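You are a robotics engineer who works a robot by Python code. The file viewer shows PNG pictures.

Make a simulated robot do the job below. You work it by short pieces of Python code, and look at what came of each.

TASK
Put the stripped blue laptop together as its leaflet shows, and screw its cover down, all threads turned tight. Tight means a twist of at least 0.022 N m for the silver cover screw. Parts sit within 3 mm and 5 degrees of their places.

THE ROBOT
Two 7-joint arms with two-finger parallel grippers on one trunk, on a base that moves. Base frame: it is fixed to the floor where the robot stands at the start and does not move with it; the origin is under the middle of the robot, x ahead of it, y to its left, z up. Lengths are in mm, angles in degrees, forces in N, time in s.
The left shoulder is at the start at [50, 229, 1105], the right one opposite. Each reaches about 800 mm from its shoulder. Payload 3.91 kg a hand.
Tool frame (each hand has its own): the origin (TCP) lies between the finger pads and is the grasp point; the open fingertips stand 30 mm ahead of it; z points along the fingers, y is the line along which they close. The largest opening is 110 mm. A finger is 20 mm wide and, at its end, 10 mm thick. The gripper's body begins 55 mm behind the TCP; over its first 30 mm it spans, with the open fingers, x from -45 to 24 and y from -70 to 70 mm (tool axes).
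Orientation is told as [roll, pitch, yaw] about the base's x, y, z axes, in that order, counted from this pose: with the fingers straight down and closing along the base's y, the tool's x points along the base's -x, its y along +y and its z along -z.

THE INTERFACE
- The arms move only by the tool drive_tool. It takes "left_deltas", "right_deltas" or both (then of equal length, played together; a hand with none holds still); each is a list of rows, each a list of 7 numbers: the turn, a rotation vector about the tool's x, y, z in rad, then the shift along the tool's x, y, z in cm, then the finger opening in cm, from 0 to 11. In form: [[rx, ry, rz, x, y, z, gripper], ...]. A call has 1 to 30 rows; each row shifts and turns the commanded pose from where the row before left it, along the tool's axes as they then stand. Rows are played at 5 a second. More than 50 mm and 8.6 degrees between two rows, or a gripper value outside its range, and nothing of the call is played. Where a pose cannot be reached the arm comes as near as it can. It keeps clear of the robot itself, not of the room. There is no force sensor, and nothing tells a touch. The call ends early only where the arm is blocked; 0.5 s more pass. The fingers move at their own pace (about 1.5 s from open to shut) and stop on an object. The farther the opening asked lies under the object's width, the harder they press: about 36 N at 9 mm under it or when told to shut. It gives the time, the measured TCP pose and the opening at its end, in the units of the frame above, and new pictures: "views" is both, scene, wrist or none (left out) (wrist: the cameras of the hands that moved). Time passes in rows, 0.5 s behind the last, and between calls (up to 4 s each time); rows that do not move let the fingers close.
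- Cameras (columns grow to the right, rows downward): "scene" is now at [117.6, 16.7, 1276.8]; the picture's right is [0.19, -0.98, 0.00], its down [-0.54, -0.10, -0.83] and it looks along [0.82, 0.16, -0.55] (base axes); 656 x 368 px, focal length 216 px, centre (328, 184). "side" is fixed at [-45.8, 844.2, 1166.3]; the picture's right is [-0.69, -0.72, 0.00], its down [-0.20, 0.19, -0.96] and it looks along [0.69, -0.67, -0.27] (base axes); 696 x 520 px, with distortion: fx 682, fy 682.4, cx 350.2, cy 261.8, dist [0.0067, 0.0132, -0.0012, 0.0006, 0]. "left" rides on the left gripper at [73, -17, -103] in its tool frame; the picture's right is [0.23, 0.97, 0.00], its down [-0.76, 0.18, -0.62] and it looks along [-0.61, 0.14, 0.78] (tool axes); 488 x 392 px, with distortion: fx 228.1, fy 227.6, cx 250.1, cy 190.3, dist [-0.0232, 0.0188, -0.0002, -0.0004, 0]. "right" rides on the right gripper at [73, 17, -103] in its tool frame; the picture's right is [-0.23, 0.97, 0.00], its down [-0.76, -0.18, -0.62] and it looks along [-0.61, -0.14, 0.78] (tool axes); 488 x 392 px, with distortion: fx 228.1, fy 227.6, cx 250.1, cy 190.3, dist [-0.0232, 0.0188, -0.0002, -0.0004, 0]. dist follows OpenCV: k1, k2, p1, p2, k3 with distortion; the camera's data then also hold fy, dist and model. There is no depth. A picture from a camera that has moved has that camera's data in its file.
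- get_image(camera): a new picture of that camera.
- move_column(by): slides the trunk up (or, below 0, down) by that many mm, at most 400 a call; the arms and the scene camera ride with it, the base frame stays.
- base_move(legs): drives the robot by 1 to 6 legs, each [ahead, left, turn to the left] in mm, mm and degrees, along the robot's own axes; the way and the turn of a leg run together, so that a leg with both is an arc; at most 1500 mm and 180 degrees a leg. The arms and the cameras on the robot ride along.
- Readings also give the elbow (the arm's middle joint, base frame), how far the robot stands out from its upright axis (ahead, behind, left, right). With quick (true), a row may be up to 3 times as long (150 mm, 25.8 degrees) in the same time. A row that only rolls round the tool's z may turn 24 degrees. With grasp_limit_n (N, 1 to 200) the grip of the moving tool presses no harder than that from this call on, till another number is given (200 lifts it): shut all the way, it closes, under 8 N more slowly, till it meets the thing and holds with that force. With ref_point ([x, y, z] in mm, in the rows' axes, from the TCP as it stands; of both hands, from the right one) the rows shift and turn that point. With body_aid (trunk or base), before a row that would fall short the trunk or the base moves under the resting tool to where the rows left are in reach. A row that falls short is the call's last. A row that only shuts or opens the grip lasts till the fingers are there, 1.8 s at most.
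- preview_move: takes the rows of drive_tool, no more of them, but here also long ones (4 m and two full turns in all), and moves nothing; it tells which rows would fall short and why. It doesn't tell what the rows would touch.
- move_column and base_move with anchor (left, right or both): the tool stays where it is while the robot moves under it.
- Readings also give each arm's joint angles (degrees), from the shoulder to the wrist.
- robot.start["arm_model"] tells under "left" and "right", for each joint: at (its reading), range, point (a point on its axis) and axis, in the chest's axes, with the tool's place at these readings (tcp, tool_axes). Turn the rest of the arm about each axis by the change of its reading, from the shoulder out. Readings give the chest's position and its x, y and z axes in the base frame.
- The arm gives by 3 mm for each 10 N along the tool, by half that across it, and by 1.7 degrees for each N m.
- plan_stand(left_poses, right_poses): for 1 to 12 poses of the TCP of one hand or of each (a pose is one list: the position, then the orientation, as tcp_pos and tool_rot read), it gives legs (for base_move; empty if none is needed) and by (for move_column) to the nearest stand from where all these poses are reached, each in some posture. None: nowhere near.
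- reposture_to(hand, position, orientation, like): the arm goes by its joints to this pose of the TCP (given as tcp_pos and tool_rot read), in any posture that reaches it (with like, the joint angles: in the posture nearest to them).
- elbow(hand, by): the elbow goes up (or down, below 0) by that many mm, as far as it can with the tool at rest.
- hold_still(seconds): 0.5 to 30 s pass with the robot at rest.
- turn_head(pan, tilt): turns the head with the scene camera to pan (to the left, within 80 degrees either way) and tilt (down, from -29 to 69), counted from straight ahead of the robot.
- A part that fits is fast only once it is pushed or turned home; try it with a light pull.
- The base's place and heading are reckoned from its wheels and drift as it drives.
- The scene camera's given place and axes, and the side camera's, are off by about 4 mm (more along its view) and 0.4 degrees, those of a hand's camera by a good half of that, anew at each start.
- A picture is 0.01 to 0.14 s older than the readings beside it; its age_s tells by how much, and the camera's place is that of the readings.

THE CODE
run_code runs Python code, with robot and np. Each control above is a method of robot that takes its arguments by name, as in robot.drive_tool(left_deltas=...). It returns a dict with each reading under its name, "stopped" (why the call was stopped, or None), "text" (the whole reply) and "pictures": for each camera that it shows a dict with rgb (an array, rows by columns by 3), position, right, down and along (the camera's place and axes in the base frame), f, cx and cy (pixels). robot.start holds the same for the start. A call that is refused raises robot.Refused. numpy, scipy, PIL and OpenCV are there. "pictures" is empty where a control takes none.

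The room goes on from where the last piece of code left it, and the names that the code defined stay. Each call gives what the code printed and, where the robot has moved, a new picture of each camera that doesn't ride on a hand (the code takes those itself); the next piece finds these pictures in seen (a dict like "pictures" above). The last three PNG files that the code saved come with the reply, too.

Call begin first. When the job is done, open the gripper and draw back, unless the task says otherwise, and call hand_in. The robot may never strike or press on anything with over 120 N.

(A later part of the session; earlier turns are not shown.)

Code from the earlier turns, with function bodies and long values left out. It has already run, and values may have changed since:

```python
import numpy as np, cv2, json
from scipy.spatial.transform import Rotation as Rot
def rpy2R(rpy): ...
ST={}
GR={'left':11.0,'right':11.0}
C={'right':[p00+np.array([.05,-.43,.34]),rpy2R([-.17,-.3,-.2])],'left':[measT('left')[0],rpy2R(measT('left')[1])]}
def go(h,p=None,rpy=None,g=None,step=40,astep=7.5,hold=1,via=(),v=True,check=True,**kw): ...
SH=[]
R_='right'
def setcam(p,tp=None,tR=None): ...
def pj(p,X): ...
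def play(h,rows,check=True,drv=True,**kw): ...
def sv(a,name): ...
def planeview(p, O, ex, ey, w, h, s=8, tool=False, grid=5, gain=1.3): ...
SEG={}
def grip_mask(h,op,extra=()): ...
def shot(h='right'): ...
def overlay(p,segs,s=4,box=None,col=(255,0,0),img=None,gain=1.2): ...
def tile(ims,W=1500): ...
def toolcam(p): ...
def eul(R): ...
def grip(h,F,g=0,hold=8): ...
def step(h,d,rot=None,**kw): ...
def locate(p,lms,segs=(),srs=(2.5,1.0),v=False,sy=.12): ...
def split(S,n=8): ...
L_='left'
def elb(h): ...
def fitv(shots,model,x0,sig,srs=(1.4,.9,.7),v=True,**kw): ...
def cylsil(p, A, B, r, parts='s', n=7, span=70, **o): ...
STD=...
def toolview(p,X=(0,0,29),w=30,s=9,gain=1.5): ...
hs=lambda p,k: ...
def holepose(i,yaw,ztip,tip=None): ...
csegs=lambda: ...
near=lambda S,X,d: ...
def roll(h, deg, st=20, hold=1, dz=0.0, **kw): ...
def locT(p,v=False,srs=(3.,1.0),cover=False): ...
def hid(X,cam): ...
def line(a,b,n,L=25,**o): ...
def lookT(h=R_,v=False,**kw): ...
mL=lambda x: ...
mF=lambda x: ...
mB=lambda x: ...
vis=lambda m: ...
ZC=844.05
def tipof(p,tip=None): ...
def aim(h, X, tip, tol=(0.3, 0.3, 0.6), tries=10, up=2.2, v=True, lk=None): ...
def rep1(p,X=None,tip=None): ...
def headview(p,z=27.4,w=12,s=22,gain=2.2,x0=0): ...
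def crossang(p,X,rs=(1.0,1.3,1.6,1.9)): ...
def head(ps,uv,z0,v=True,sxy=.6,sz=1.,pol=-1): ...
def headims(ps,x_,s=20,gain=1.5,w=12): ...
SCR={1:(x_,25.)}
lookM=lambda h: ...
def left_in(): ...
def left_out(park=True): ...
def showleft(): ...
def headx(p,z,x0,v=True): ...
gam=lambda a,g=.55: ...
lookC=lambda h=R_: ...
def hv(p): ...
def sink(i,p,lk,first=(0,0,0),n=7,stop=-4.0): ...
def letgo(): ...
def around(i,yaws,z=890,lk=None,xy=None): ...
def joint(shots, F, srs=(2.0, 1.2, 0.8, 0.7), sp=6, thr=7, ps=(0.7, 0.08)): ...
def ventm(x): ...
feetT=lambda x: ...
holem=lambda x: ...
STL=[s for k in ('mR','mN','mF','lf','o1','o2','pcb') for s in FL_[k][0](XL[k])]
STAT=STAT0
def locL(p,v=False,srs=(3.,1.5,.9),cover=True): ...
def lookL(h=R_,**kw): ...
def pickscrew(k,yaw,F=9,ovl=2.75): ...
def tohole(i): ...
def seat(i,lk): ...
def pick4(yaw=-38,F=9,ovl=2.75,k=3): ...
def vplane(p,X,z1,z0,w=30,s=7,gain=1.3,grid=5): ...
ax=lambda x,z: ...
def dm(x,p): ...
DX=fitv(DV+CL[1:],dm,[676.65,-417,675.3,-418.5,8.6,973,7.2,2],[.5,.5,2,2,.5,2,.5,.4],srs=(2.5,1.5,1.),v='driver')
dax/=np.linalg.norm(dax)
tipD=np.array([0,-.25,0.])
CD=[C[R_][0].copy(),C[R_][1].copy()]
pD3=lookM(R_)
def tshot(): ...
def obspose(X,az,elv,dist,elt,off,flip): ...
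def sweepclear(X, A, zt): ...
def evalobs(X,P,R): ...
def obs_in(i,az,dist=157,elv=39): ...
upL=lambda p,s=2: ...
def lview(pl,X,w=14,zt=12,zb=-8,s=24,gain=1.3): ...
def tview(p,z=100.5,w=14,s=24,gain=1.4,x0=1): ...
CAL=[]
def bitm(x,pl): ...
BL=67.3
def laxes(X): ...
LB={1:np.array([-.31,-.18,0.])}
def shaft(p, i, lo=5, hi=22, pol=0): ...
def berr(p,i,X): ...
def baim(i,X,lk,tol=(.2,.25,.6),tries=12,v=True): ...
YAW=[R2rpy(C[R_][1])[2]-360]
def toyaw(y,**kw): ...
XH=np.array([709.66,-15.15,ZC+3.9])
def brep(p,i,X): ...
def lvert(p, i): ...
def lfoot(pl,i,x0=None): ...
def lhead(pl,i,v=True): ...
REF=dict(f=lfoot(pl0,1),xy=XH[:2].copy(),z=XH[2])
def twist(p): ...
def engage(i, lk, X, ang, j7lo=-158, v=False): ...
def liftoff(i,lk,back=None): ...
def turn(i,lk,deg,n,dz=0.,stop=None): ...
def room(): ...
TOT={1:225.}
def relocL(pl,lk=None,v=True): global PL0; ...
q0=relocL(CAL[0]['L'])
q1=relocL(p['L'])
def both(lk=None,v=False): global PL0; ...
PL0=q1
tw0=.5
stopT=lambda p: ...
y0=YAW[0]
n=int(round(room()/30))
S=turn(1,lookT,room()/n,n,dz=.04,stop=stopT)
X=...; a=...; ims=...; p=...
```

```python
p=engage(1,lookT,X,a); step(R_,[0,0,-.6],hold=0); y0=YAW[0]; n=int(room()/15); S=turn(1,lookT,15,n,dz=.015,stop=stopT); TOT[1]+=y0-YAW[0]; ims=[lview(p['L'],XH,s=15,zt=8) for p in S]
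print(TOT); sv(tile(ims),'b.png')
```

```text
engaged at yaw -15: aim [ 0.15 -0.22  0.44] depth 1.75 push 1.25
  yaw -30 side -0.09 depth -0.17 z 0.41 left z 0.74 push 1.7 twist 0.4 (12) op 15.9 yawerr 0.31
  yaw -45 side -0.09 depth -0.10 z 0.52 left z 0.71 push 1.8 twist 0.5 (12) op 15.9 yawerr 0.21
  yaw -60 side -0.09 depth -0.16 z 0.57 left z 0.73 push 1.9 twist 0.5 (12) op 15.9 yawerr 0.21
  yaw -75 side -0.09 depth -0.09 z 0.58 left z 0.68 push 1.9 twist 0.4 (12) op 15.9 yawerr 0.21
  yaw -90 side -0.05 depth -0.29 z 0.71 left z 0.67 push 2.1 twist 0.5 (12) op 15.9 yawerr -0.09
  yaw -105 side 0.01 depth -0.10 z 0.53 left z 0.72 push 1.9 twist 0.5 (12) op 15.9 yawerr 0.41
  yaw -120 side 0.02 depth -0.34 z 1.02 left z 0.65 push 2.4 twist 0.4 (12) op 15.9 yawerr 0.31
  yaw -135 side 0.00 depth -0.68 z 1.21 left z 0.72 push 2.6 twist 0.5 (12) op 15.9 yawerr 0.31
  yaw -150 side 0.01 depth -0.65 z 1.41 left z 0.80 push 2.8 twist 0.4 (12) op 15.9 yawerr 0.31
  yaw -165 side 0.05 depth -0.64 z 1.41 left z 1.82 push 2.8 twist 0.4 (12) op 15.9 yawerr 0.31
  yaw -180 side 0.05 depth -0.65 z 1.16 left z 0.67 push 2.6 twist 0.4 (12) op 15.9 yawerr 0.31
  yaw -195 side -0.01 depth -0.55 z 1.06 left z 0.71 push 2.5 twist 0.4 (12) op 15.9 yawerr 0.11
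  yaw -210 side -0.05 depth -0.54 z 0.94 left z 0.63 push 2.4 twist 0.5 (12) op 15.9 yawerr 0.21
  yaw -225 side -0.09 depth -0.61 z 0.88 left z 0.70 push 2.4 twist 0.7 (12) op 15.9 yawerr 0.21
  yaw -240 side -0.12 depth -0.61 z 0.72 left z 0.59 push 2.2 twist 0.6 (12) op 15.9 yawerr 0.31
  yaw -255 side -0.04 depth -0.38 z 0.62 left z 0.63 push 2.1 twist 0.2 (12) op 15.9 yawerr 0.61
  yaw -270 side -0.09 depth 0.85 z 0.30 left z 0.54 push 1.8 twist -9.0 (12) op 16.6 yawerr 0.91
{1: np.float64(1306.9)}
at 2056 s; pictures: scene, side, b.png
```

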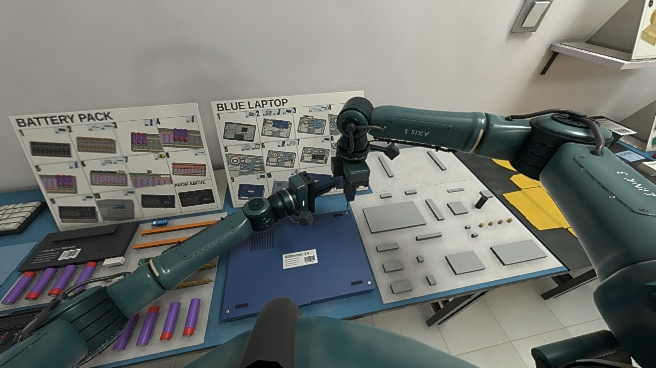

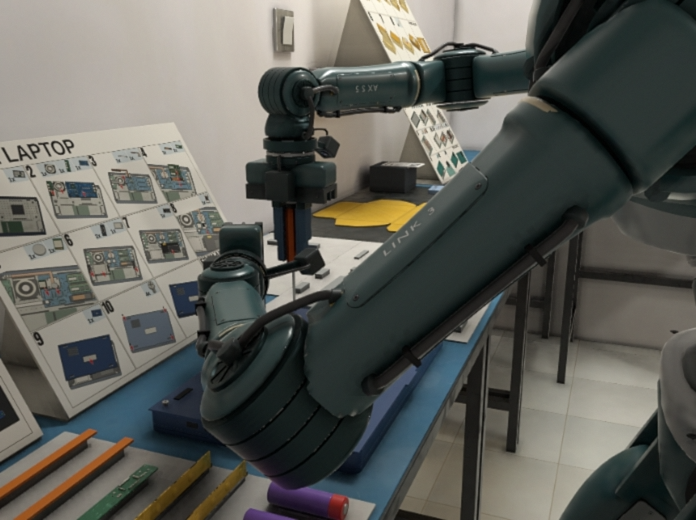

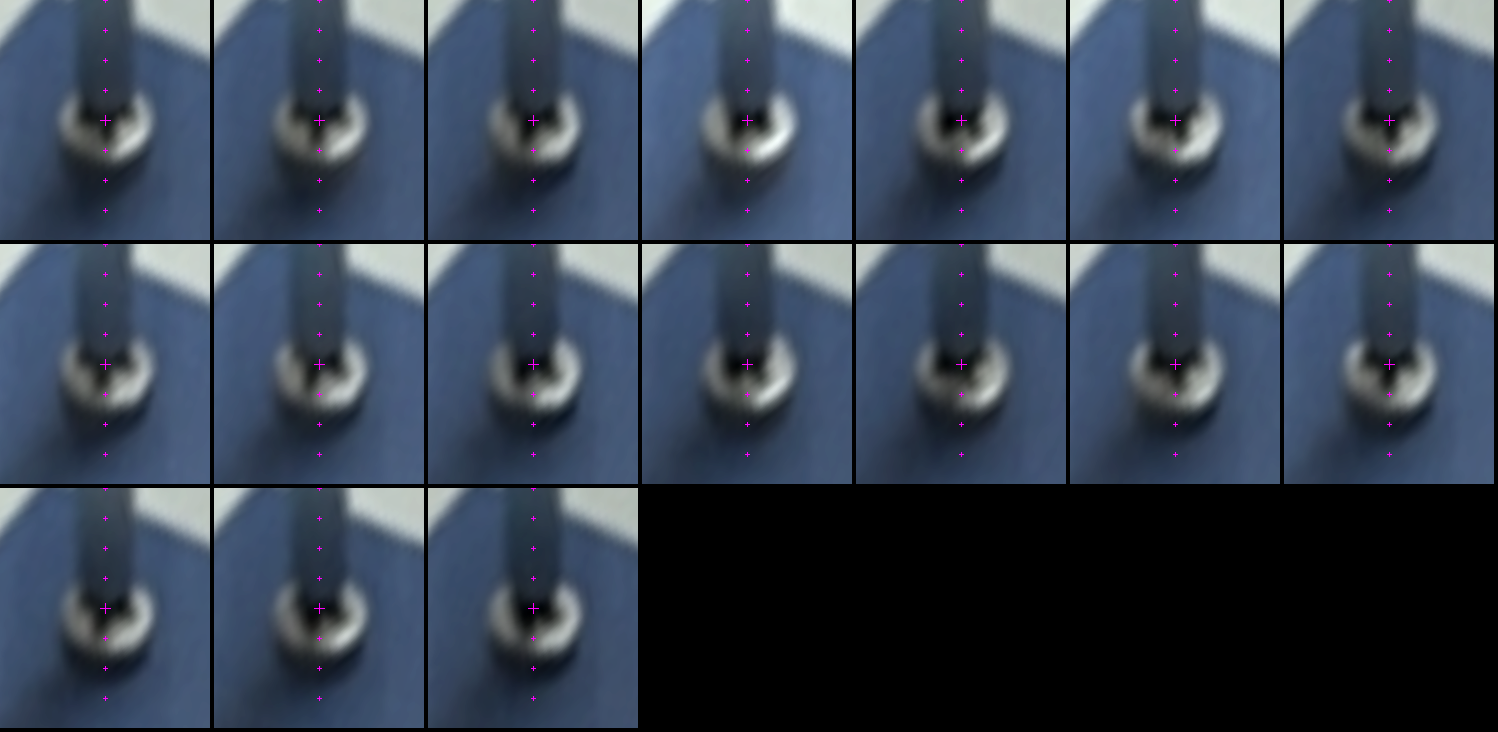

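```python
def trep(p,i):
    e=berr(p,i,XH); s,d=laxes(XH); p['tw']=twist(p); p['ye']=eul(p['R']@p['cR'].T)[2]; p['vy']=eul(p['tR']@p['cR'].T)[2]
    print('  yaw %.1f side %.2f depth %.2f z %.2f push %.1f twist %.1f (%d) op %.1f yawerr %.2f vis %.2f'%(YAW[0],-e@s,-e@d,p['tip'][2]-ZC,(p['tp']-p['cp'])[2]-engage.b,*p['tw'],p['open'],p['ye'],p['vy']))
U=S[-3:]
for p in U: trep(p,1)
for k in range(2):
    toyaw(YAW[0]+1.5,hold=1); p=both(); trep(p,1); U.append(p)
sv(tile([gam(toolview(p,X=(0,0,25),w=36,s=4,gain=1.2),.6) for p in U]+[cv2.resize(headims([p['L']],XH,s=24)[0],None,fx=1,fy=1) for p in U]),'b.png')
```

```text
yaw -269.7 side -0.12 depth -0.61 z 0.72 push 2.2 twist 0.6 (12) op 15.9 yawerr 0.31 vis 0.66
  yaw -269.7 side -0.04 depth -0.38 z 0.62 push 2.1 twist 0.2 (12) op 15.9 yawerr 0.61 vis 0.75
  yaw -269.7 side -0.09 depth 0.85 z 0.30 push 1.8 twist -9.0 (12) op 16.6 yawerr 0.91 vis 1.09
  yaw -268.2 side -0.14 depth 0.88 z 0.36 push 1.9 twist -9.0 (12) op 16.6 yawerr 0.51 vis 0.65
  yaw -266.7 side -0.10 depth 0.75 z 0.27 push 1.8 twist -9.0 (12) op 16.6 yawerr 0.51 vis 0.67
at 2057 s; pictures: scene, side, b.png
```

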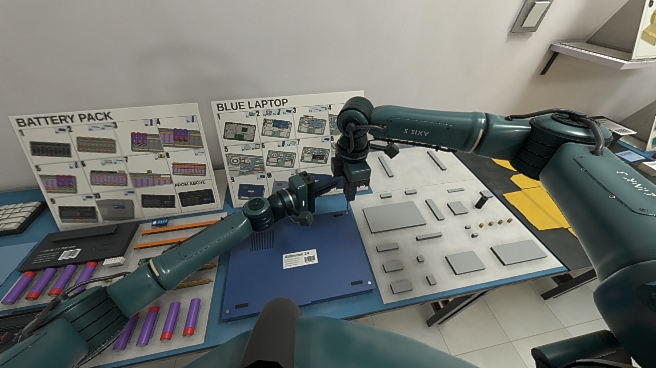

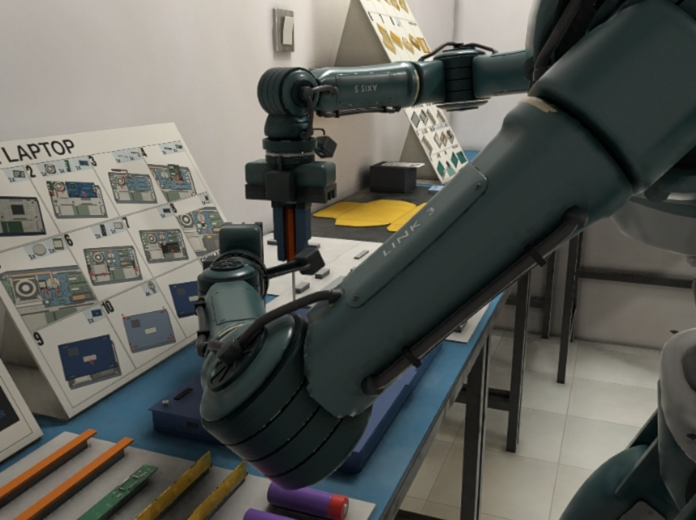

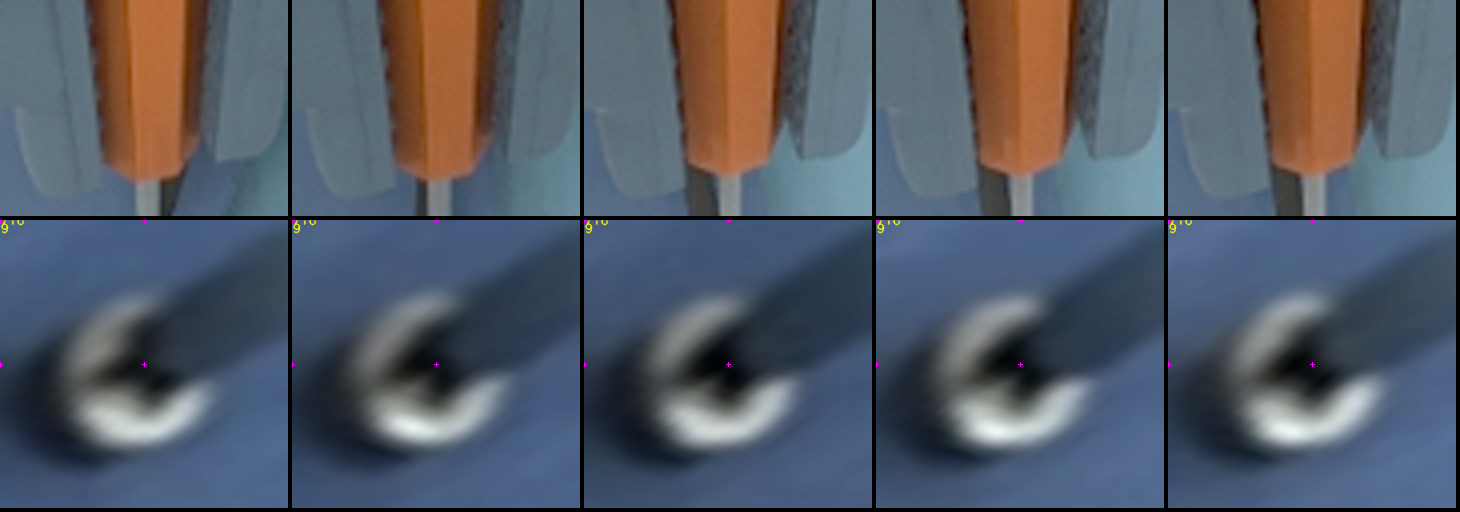

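```python
step(R_,[0,0,2],step=1,hold=1); p=both(); trep(p,1)
step(R_,[0,0,3],step=1.5,hold=1); p=both(); trep(p,1)
step(R_,[0,0,12],step=4,hold=1); toyaw(-90,hold=1); p=both(); X,a,_=lhead(p['L'],1); print('blade was at',(-269.7+BL+9.5)%90, twist(p))
FIN={1:(X.copy(),a)}
sv(tile([lview(CAL[0]['L'],XH,s=26,zt=7),lview(p['L'],XH,s=26,zt=7)]+headims([p['L']],X,s=30)),'b.png')
```

```text
yaw -266.7 side -0.13 depth 0.74 z 0.31 push -0.2 twist -9.1 (12) op 16.6 yawerr 0.61 vis 0.69
  yaw -266.7 side -0.89 depth 0.69 z 1.24 push -2.2 twist -9.0 (12) op 16.6 yawerr 0.50 vis 0.68
  HEAD top-ZC 2.04 side 0.16 r 3.01 n 20 | cross 17.2 (0.06) | foot shift [ 0.43 -0.05]
blade was at 77.10000000000002 (np.float64(-9.359495793621464), 12)
at 2062 s; pictures: scene, side, b.png
```

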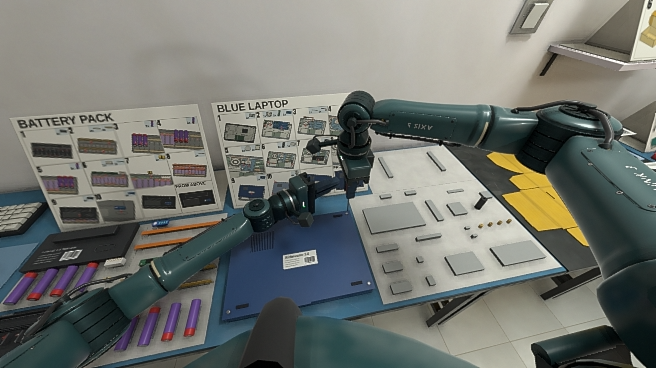

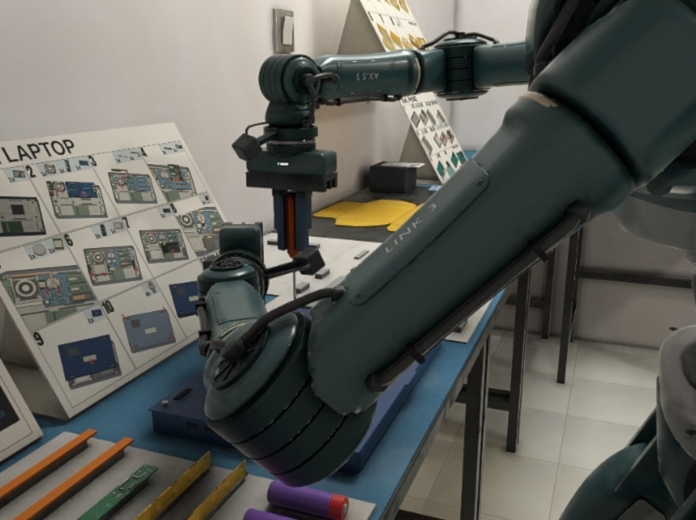

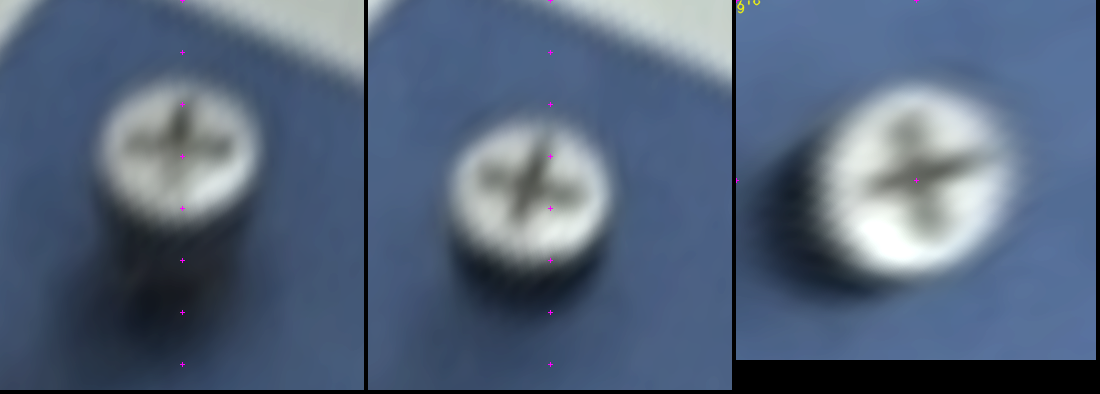

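```python
Ls=[s for s in SH if s['h']==L_][-12:]
def cr2(pl,s=24):
    q_=relocL(pl,v=False); f_=lfoot(dict(q_,mask=np.full_like(q_['mask'],255)),1,REF['f']); q_.pop('m1',None); c=np.r_[REF['xy']+f_-REF['f'],ZC+2.04]; sd,d=laxes(c)
    return planeview(q_,c+sd*5+d*5,-sd,-d,10,10,s=s*1.2,grid=0,gain=1.5)
sv(tile([cr2(pl) for pl in Ls],1200),'b.png')
```

```text
at 2062 s; pictures: b.png
```

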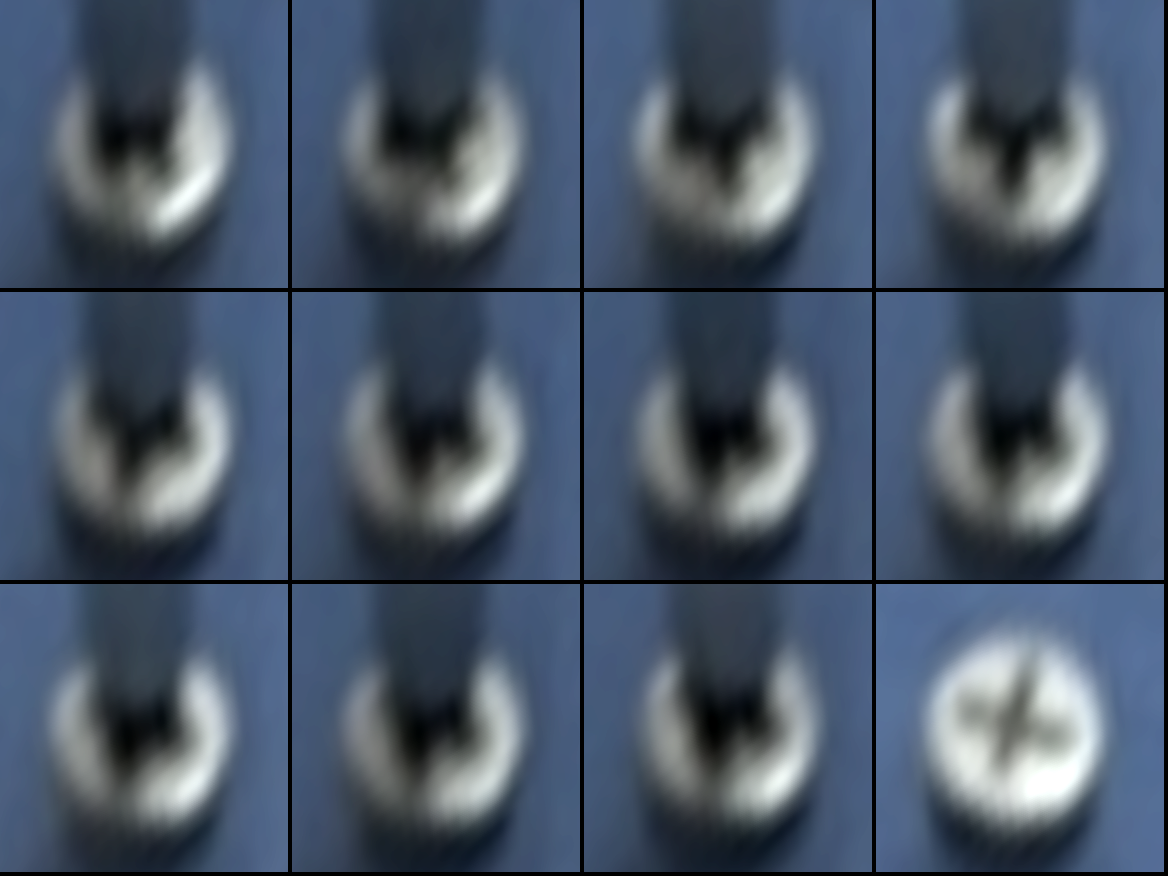

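```python
def tipcal(i,lk,yaws,x0):
    C_=[]
    for y_ in yaws:
        toyaw(y_,hold=2); p=both(lk); p['L']['R_']=p; C_.append(p['L'])
    def m(x,pl):
        p=pl['R_']; o=p['tp']+np.r_[x[4]*laxes(XH)[0][:2],0]+LB[i]; A=o+p['tR']@[x[0],x[1],x[2]-18]; B=o+p['tR']@[x[0],x[1],x[2]-3.9]
        return split(cylsil(pl,A,B-(B-A)*.08,x[3],pol=0),3)+cylsil(pl,A,B,x[3],'b',n=3,span=30,pol=-1)
    return fitv(C_,m,[*x0,1.86,0],[1.5,1,1,.1,.4],srs=(2,1.2,.8),v='tip',sp=2)
step(R_,[0,0,-3],hold=0); xt=tipcal(1,lookT,[-45,-90,-135,-180,-225],[-1.2,-.37,101]); toyaw(-90,hold=0)
p=shot(R_); sv(tile([tview(CAL[0],101,w=16),tview(p,101,w=16)]),'b.png')
```

```text
tip [ -1.38  -0.22 100.85   1.86  -0.66] sd [0.06 0.04 0.1  0.03 0.04] n 75 med 0.09
at 2071 s; pictures: scene, side, b.png
```

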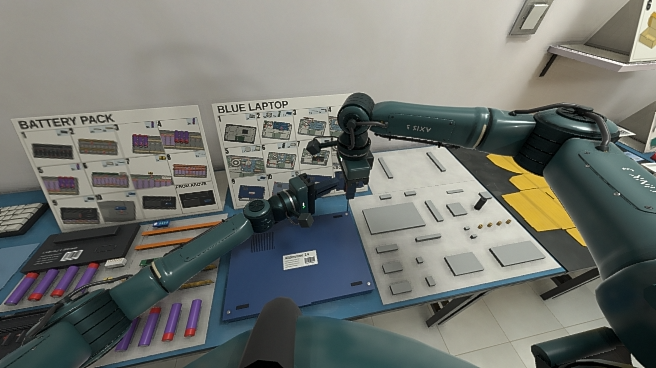

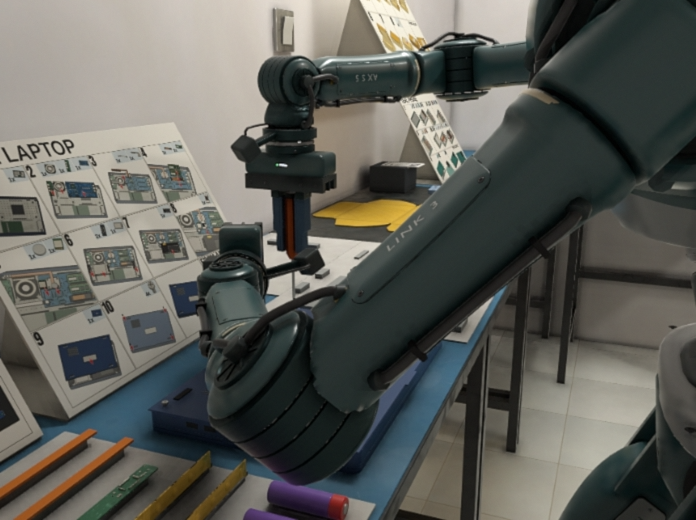

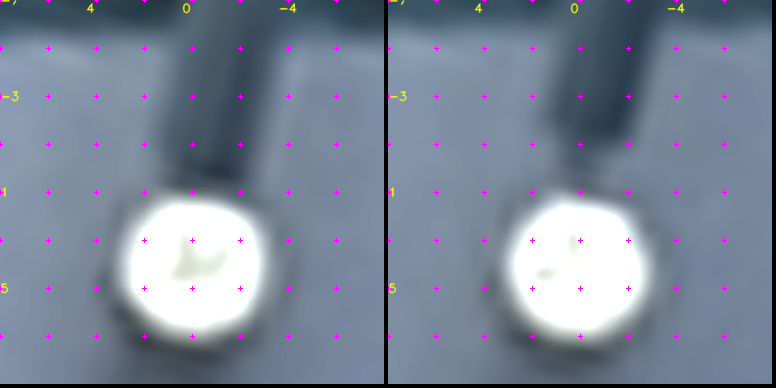

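```python
def tostand(tip,yaw):
    R=rpy2R([0,0,yaw]); X=np.array([*STD[:2],865.]); P=X-R@tip
    go(R_,P+[0,0,16],R,via=[([*C[R_][0][:2],max(C[R_][0][2],1005)],None,20),([P[0],P[1]+20,1005],R,35)],step=15,hold=2,v=False); p=lookM(R_)
    y_=fitv([p],lambda x,p:cylsil(p,[x[0],x[1],823],[x[0],x[1],860],8.81,'sa'),STD[:2],[1,1],v='stand'); X[:2]=(X[:2]+y_)/2
    p=aim(R_,X+[0,0,2],tip,tol=(.35,.35,.9),tries=10,lk=lookM,v=False); print(aim.ok,(tipof(p,tip)-X).round(2),p['sd'].round(2)); S=[p]
    if aim.ok:
        b=(p['tp']-p['cp'])[2]
        for dz in (2,2,2.5):
            step(R_,[0,0,-dz],hold=1); p=lookM(R_); S.append(p); f_=(p['tp']-p['cp'])[2]-b; print('  tip',(tipof(p,tip)-X).round(2),'push %.1f'%f_)
            if f_>1.2: break
    sv(tile([toolview(p,X=(0,0,100),w=20,s=9,gain=1.6) for p in S]),'b.png'); return S,X
TD=xt[:3].copy(); S,XS_=tostand(TD,-77)
```

```text
stand [ 676.97 -416.98] sd [0.05 0.1 ] n 25 med 0.09
True [0.23 0.17 2.38] [0.23 0.27 0.29]
  tip [ 0.6  -0.53  0.29] push -0.1
  tip [ 0.48 -0.51 -1.79] push -0.2
  tip [ 0.32 -1.01 -4.11] push 0.0
at 2079 s; pictures: scene, side, b.png
```

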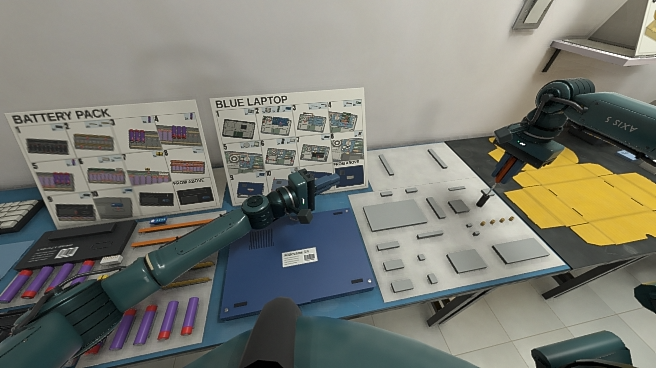

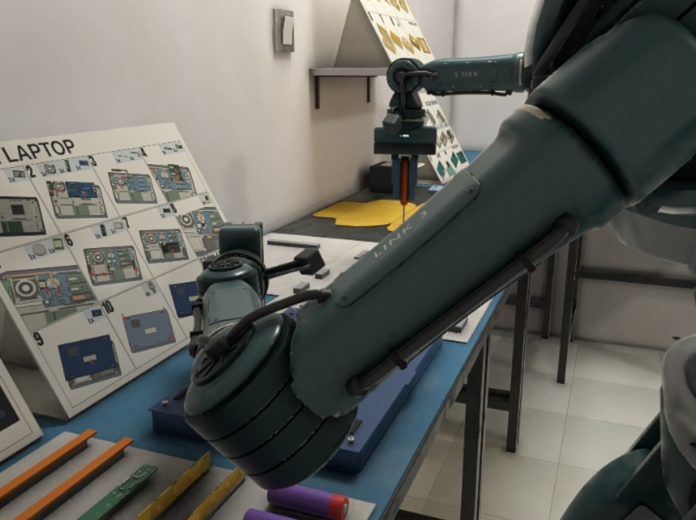

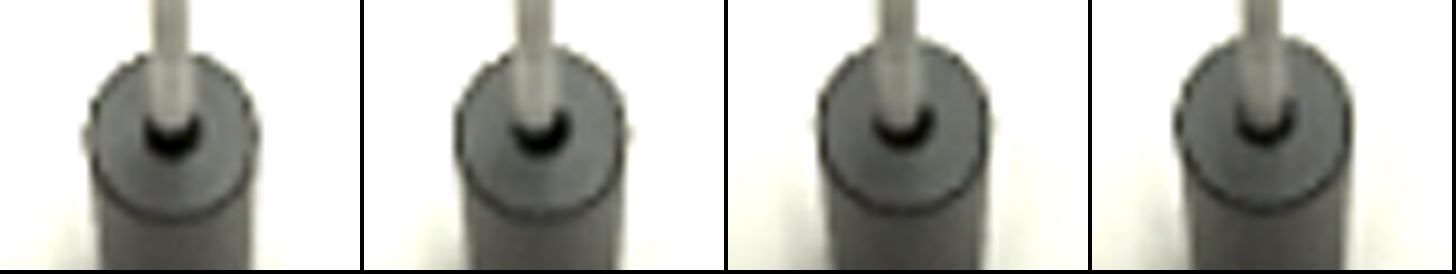

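```python
def dropin(tip,X):
    p=lookM(R_); b=(p['tp']-p['cp'])[2]
    for z in (852,840,828,823.9):
        e=np.array([X[0],X[1],z])-tipof(p,tip); go(R_,C[R_][0]+e*[.7,.7,1],step=5,hold=1,v=False); p=lookM(R_); f_=(p['tp']-p['cp'])[2]-b; print('  tip',(tipof(p,tip)-[X[0],X[1],823]).round(2),'push %.1f'%f_)
        if f_>1.6: return False
    GR[R_]=3.4; play(R_,[[0,0,0,0,0,0,GR[R_]]]*5,check=False); return True
def drvfit(yaws):
    global DX
    V=[lookM(R_)]; go(R_,C[R_][0]+[0,0,95],step=20,hold=0,v=False)
    for P,yaw in yaws: go(R_,P,[0,0,yaw],hold=2,v=False); V.append(lookM(R_))
    for p in V: p.pop('m1',None)
    m=lambda x,p:split(cylsil(p,ax(x,895),ax(x,955),8.72),4)+(cylsil(p,ax(x,x[4]-4),ax(x,x[4]),7.29,'bB') if p['tp'][2]>960 else [])
    x_=fitv(V,m,[676.65,-417,676.65,-417,973],[.5,.5,2,2,.5],srs=(3,2,1.2,.9),v='driver'); DX=np.r_[x_[:4],8.72,x_[4],7.29,2]
    sv(tile([overlay(p,m(x_,p),s=5) for p in V]),'a.png'); return V
if dropin(TD,XS_): V=drvfit([([660,-375,1012],-90),([700,-385,1012],-140),([635,-420,1012],-20)])
```

```text
tip [-0.3  -0.22 28.35] push -0.7
  tip [ 0.58 -0.15 16.38] push -1.3
  tip [-0.78  0.15  4.29] push -2.0
  tip [ 0.38 -0.17  1.61] push -1.3
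driver [ 676.93 -416.19  673.95 -414.82  973.27] sd [0.15 0.29 0.07 0.09 0.14] n 95 med 0.19
at 2093 s; pictures: scene, side, a.png
```

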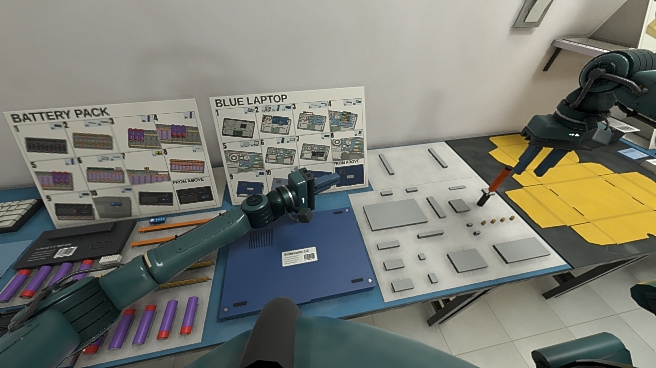

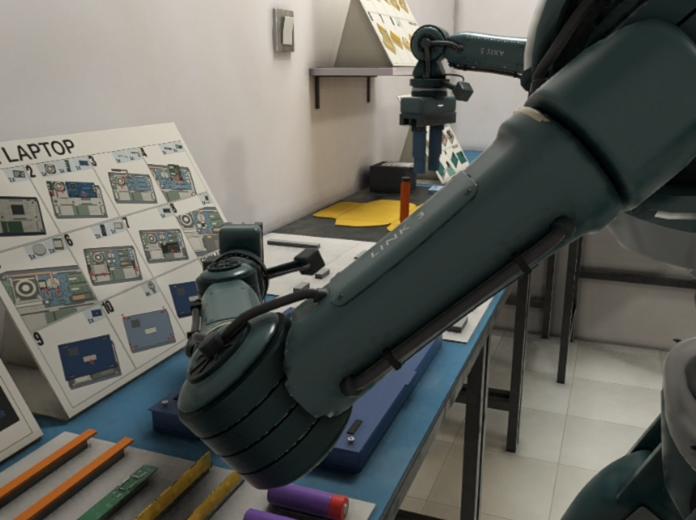

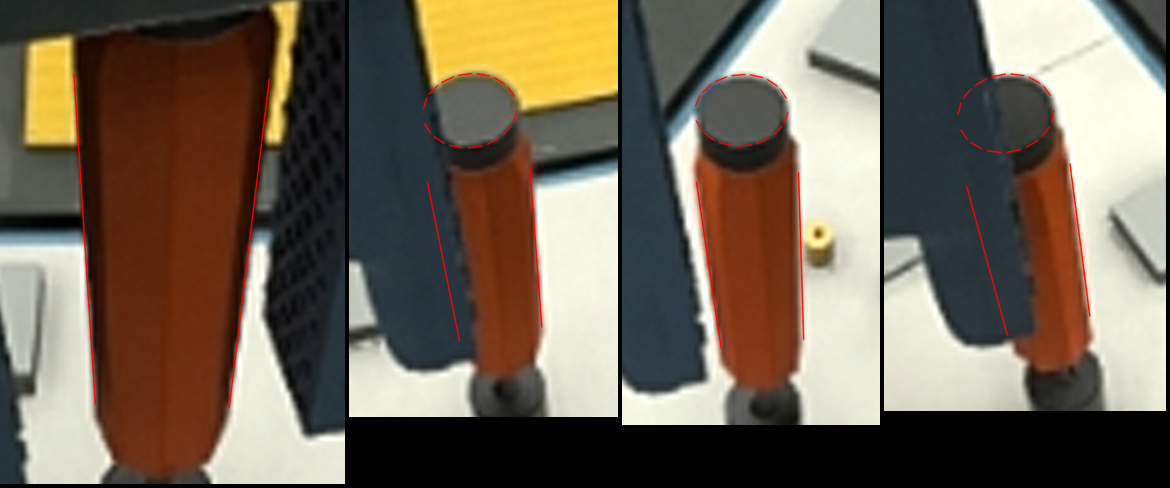

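```python
def drvfit2(V0=()):
    global DX
    V=list(V0)
    for P,yaw in [([630,-425,1015],-20),([640,-385,1015],-45),([660,-368,1015],-90),([700,-378,1015],-135)]: go(R_,P,[0,0,yaw],g=64,hold=3,v=False); V.append(lookM(R_))
    m=lambda x,p:split(cylsil(p,ax(x,895),ax(x,955),8.72),4)+(cylsil(p,ax(x,x[4]-4),ax(x,x[4]),7.29,'bB') if p['tp'][2]>960 else [])
    x_=fitv(V,m,[676.65,-417,*DX[2:4],973.1],[.5,.5,2,2,.3],srs=(3,2,1.2,.9),v='driver'); DX=np.r_[x_[:4],8.72,x_[4],7.29,2]
    out=[]
    for p in V:
        az=np.degrees(np.arctan2(*(p['pos']-ax(DX,920))[1::-1])); A_=az+np.arange(-48,48,.5); a=np.radians(A_); zs=np.arange(900,945,1.)
        uv=pj(p,np.array([ax(DX,z)+8.8*np.c_[np.cos(a),np.sin(a),0*a] for z in zs]).reshape(-1,3)).astype(np.float32)
        g=cv2.remap(p['rgb'][...,0].astype(np.float32),uv[:,0].reshape(len(zs),-1),uv[:,1].reshape(len(zs),-1),cv2.INTER_CUBIC).mean(0); dg=np.gradient(g)**2
        out.append(np.degrees(np.angle((dg*np.exp(8j*a)).sum()))/8)
    print('corners at',np.round(out,1)); return float(np.median(out))
def drvgrip(cor):
    global dax,CD
    dax=ax(DX,970)-ax(DX,830); dax/=np.linalg.norm(dax); yw=-67.5+cor-.3
    RD=Rot.from_rotvec(np.cross([0,0,1.],dax)).as_matrix()@rpy2R([0,0,yw]); XD=ax(DX,924)
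    go(R_,ax(DX,1018),RD,g=34,hold=3,v=False); p=lookM(R_)
    for z in (985,950,928): go(R_,ax(DX,z)-(p['tp']-p['cp']),hold=2,step=14,v=False); p=lookM(R_); print((p['tR'].T@(ax(DX,z)-p['tp'])).round(2))
    p=aim(R_,XD+[0,0,.5],tipD,tol=(.25,.25,1.),tries=16,lk=lookM,up=2.5,v=False); print(aim.ok,(p['tR'].T@(XD-p['tp'])).round(2),np.degrees(Rot.from_matrix(RD.T@p['tR']).as_rotvec()).round(2))
    if not aim.ok: return None
    grip(R_,30,hold=8); p=lookM(R_); print('twist',twist(p),'tip z',p['tp'][2]-822.9); TD[:]=[.05,-.37,p['tp'][2]-822.9]
    go(R_,C[R_][0]+dax*6,step=2,hold=0,v=False); go(R_,C[R_][0]+dax*52,step=6,hold=2,v=False); p=lookM(R_); print(twist(p),p['open']); return p
cor=drvfit2(V[:1]); p=drvgrip(cor)
if p: sv(tile([tview(pD3,101,w=20,x0=-3,s=18),tview(p,101,w=20,x0=-3,s=18)]),'b.png')
```

```text
driver [ 677.17 -416.82  673.95 -414.92  973.26] sd [0.12 0.16 0.05 0.06 0.11] n 197 med 0.16
corners at [ 0.8 -3.2 -0.3 -1.4 -1.6]
[-0.62 -0.08  0.28]
[ 1.07  1.88 -1.13]
[-0.14 -0.96  1.11]
True [ 0.05 -0.13  1.32] [ 0.06 -0.12 -0.3 ]
  grip: opening 15.8
twist (np.float64(0.0468741491272593), 12) tip z 102.35065534470698
(np.float64(0.05153741419869753), 12) 15.8
at 2122 s; pictures: scene, side, b.png
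```

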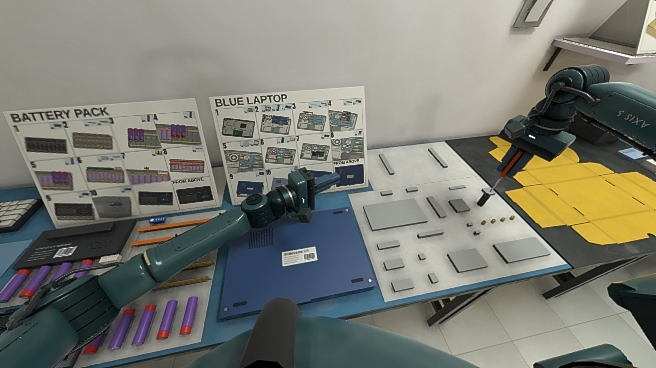

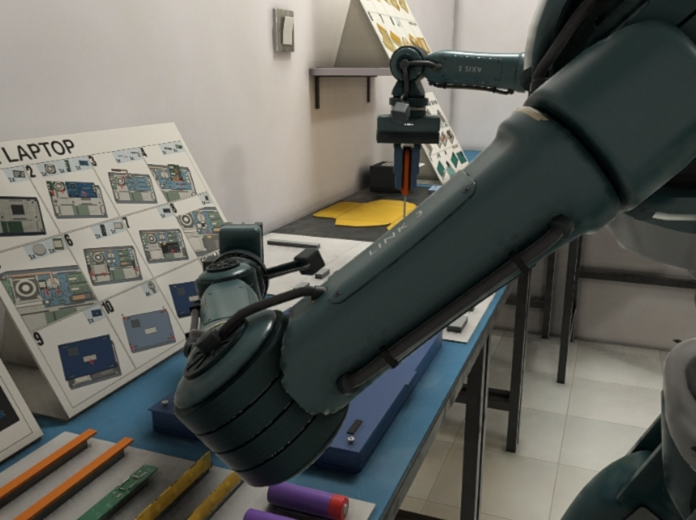

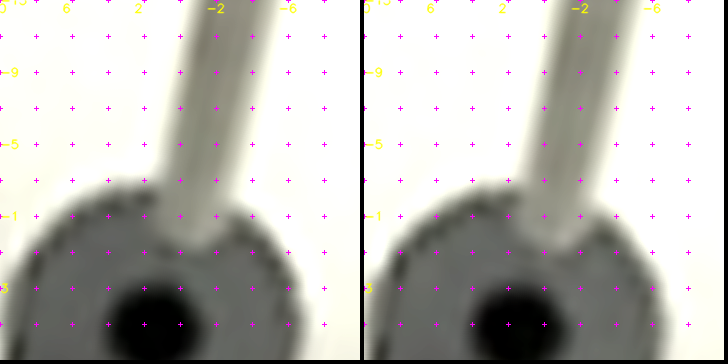

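```python
def obs_out(): go(L_,obs_in.P-obs_in.R[:,2]*110+[0,0,45],obs_in.R,step=25,v=False)
def obs_fin(lk_static=None):
    global PL0
    go(L_,obs_in.P+[0,0,2],obs_in.R,step=15,hold=3); print(' elbow',elb(L_))
    pl=shot(L_); setcam(pl,.4*pl['cp']+.6*pl['tcp']+[0,0,.8],Rot.from_matrix([pl['R'],pl['cR']]).mean([.6,.4]).as_matrix()); PL0=pl; return pl
go(R_,C[R_][0]+[0,0,25],[0,0,-67.5],v=False,hold=0); obs_out()
go(R_,[*SCR[0][0][:2],ZC+TD[2]+20],[0,0,-90],via=[([540,-100,1000],[0,0,-90],35)],step=15,hold=2); YAW[0]=-90; p=lookT(v=True); rep1(p,SCR[0][0],TD)
obs_in(0,-85); pl=obs_fin(); PL0=relocL(pl); PL0=relocL(PL0); sv(upL(pl),'a.png')
```

```text
r cmd [513.7 -16.  966.4] [  0.   0. -90.] err [ 1.   0.2 -0.6] [-0.4 -0.3  0.3] open 15.8 J [ 76  45 -79 140 -96  98   3] t 2128.0
  loc mat [514.48 -15.2  966.44] -prior [0.23 0.66 0.4 ] [-0.04  0.01  0.24] sd [0.23 0.37 0.49] n (0, 64) med 0.30
  tip [0.76 0.3 ] z-ZC 20.04 act-cmd [0.83 0.76 0.04] read-cmd [ 1.   0.2 -0.6] yaw -89.6 op 15.8 (0, 64)
[  2.2  13.2  22.7 198. ]
l cmd [573.1 114.9 974.9] [-87.    0.4  -2. ] err [-0.6  3.5  0.1] [0.02 0.03 0.19] open 4.4 J [ 39  48 -67 118 138 -28   5] t 2129.8
 elbow [ 431.  571. 1001.]
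l cmd [571.   55.  936.8] [-87.    0.4  -2. ] err [-1.8  1.6  2.5] [ 0.02 -0.07  0.19] open 4.4 J [ 40  37 -74 111 134 -22   4] t 2131.1
 elbow [458. 520. 968.]
l cmd [569.3   5.1 926.2] [-87.    0.4  -2. ] err [-0.7  0.5  2.4] [0.12 0.03 0.19] open 4.4 J [ 42  28 -78 106 130 -18   6] t 2132.5
 elbow [478. 477. 956.]
  left cam moved [-0.43  0.99  1.15] (0, 88) [0.19 0.27 0.22]
  left cam moved [0.04 0.15 0.09] (0, 87) [0.19 0.26 0.22]
at 2133 s; pictures: scene, side, a.png
```

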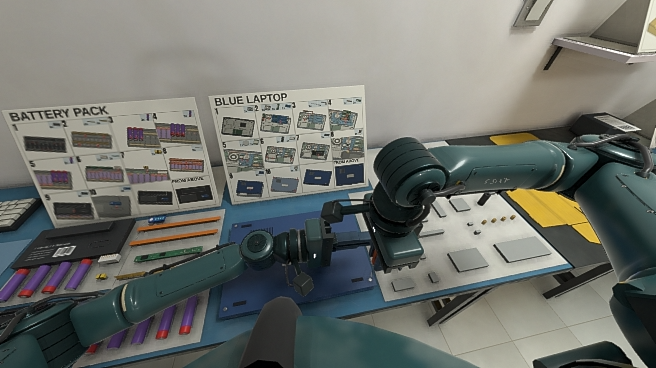

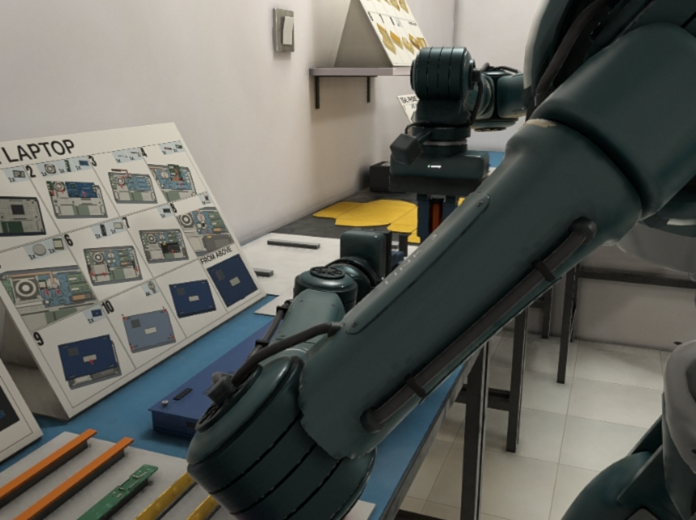

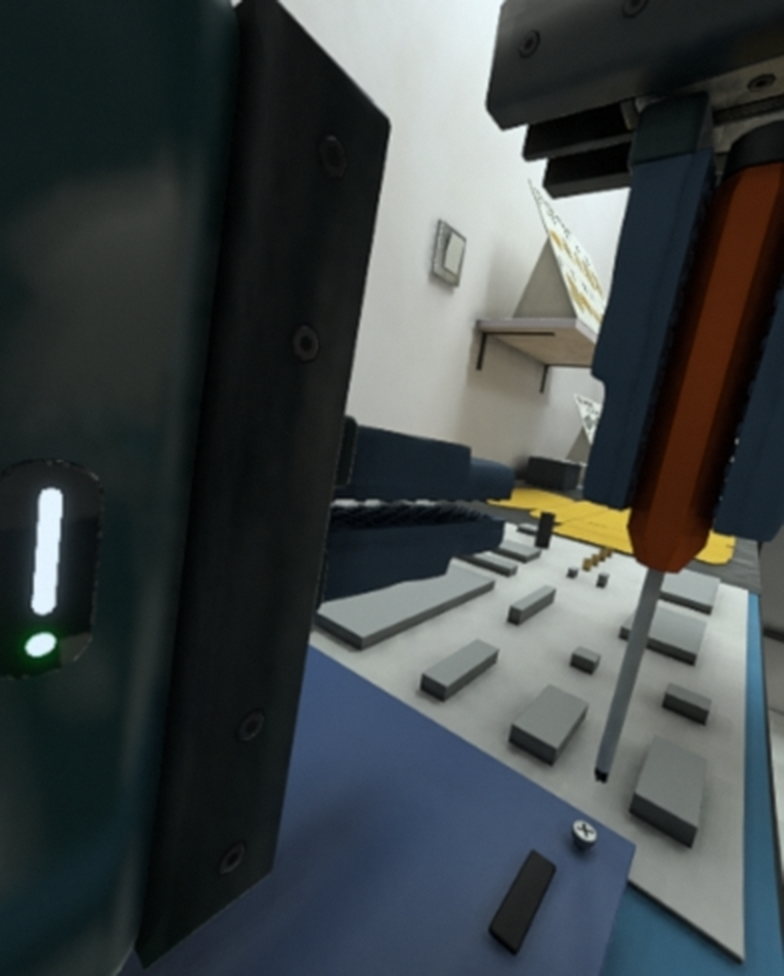

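```python
def setup(i,lk,yaws,X0,z0=4.4,cal=True):
    global REF
    XH[:]=[X0[0],X0[1],ZC+z0]; LB[i]=np.zeros(3); Ps=[]
    for y_ in yaws:
        toyaw(y_,hold=2); p=both(lk); p['L']['R_']=p; Ps.append(p); print('  ',y_,p['tp'].round(2),p['sd'].round(2),p['n'],'%.2f'%p['med'])
    s,d=laxes(XH)
    def m(x,pl):
        p=pl['R_']; o=p['tp']+x[4]*s; A=o+p['tR']@[x[0],x[1],x[2]-18]; B=o+p['tR']@[x[0],x[1],x[2]-3.9]
        return split(cylsil(pl,A,B-(B-A)*.08,x[3],pol=0),3)+cylsil(pl,A,B,x[3],'b',n=3,span=30,pol=-1)
    xt=fitv([p['L'] for p in Ps],m,[*TD,1.86,0],[1,.5,.7,.1,.8] if cal else [.05,.05,.05,.05,.8],srs=(2,1.2,.8),v='tip',sp=2); TD[:]=xt[:3]; LB[i]=xt[4]*s
    xr,an=head(Ps,X0[:2],ZC+z0,sxy=1,sz=.4); xl,an=head([p['L'] for p in Ps],xr[:2]+LB[i][:2],xr[2],sxy=1,sz=.01)
    print('  left minus right: side %.2f depth %.2f'%((xl[:3]-xr[:3])@s,(xl[:3]-xr[:3])@d))
    pl=Ps[-1]['L']; REF=dict(f=lfoot(pl,i),xy=xl[:2].copy(),z=xl[2]); print('  foot minus head',(REF['f']-xl[:2]).round(2)); XH[:]=xl[:3]
    sv(tile([overlay(p['L'],m(xt,p['L']),s=5) for p in Ps]+headims(Ps,xr,s=14,gain=1.6)),'a.png'); return Ps,xr,xl
step(R_,[-.8,-.3,-5],hold=0)
Ps,xr,xl=setup(0,lookT,[-90,0,45,-135,-180,-225],SCR[0][0])
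```

```text
-90 [513.65 -15.46 961.11] [0.25 0.36 0.44] (0, 54) 0.33
   0 [512.74 -15.32 962.03] [0.19 0.17 0.34] (0, 116) 0.36
   45 [512.73 -15.85 961.41] [0.15 0.19 0.3 ] (0, 149) 0.25
   -135 [513.75 -15.48 961.6 ] [0.24 0.17 0.29] (0, 129) 0.53
   -180 [513.84 -16.   962.01] [0.27 0.23 0.37] (0, 51) 0.27
   -225 [513.21 -15.97 962.72] [0.26 0.25 0.53] (0, 47) 0.19
tip [  0.12  -0.34 102.27   1.85   0.11] sd [0.03 0.04 0.1  0.03 0.03] n 90 med 0.08
  head [514.7  -15.97] top-ZC 4.60 r 2.95 sd [0.04 0.04 0.12 0.03] n 94 cross [(18, np.float64(0.025)), (36, np.float64(0.03)), (22, np.float64(0.036)), (19, np.float64(0.058)), (26, np.float64(0.034)), (32, np.float64(0.04))]
  head [514.76 -15.72] top-ZC 4.60 r 3.00 sd [0.04 0.05 0.01 0.03] n 96 cross [(26, np.float64(0.099)), (26, np.float64(0.094)), (26, np.float64(0.097)), (27, np.float64(0.102)), (27, np.float64(0.092)), (26, np.float64(0.098))]
  left minus right: side 0.08 depth -0.24
  foot minus head [ 5.93 25.5 ]
at 2141 s; pictures: scene, side, a.png
```

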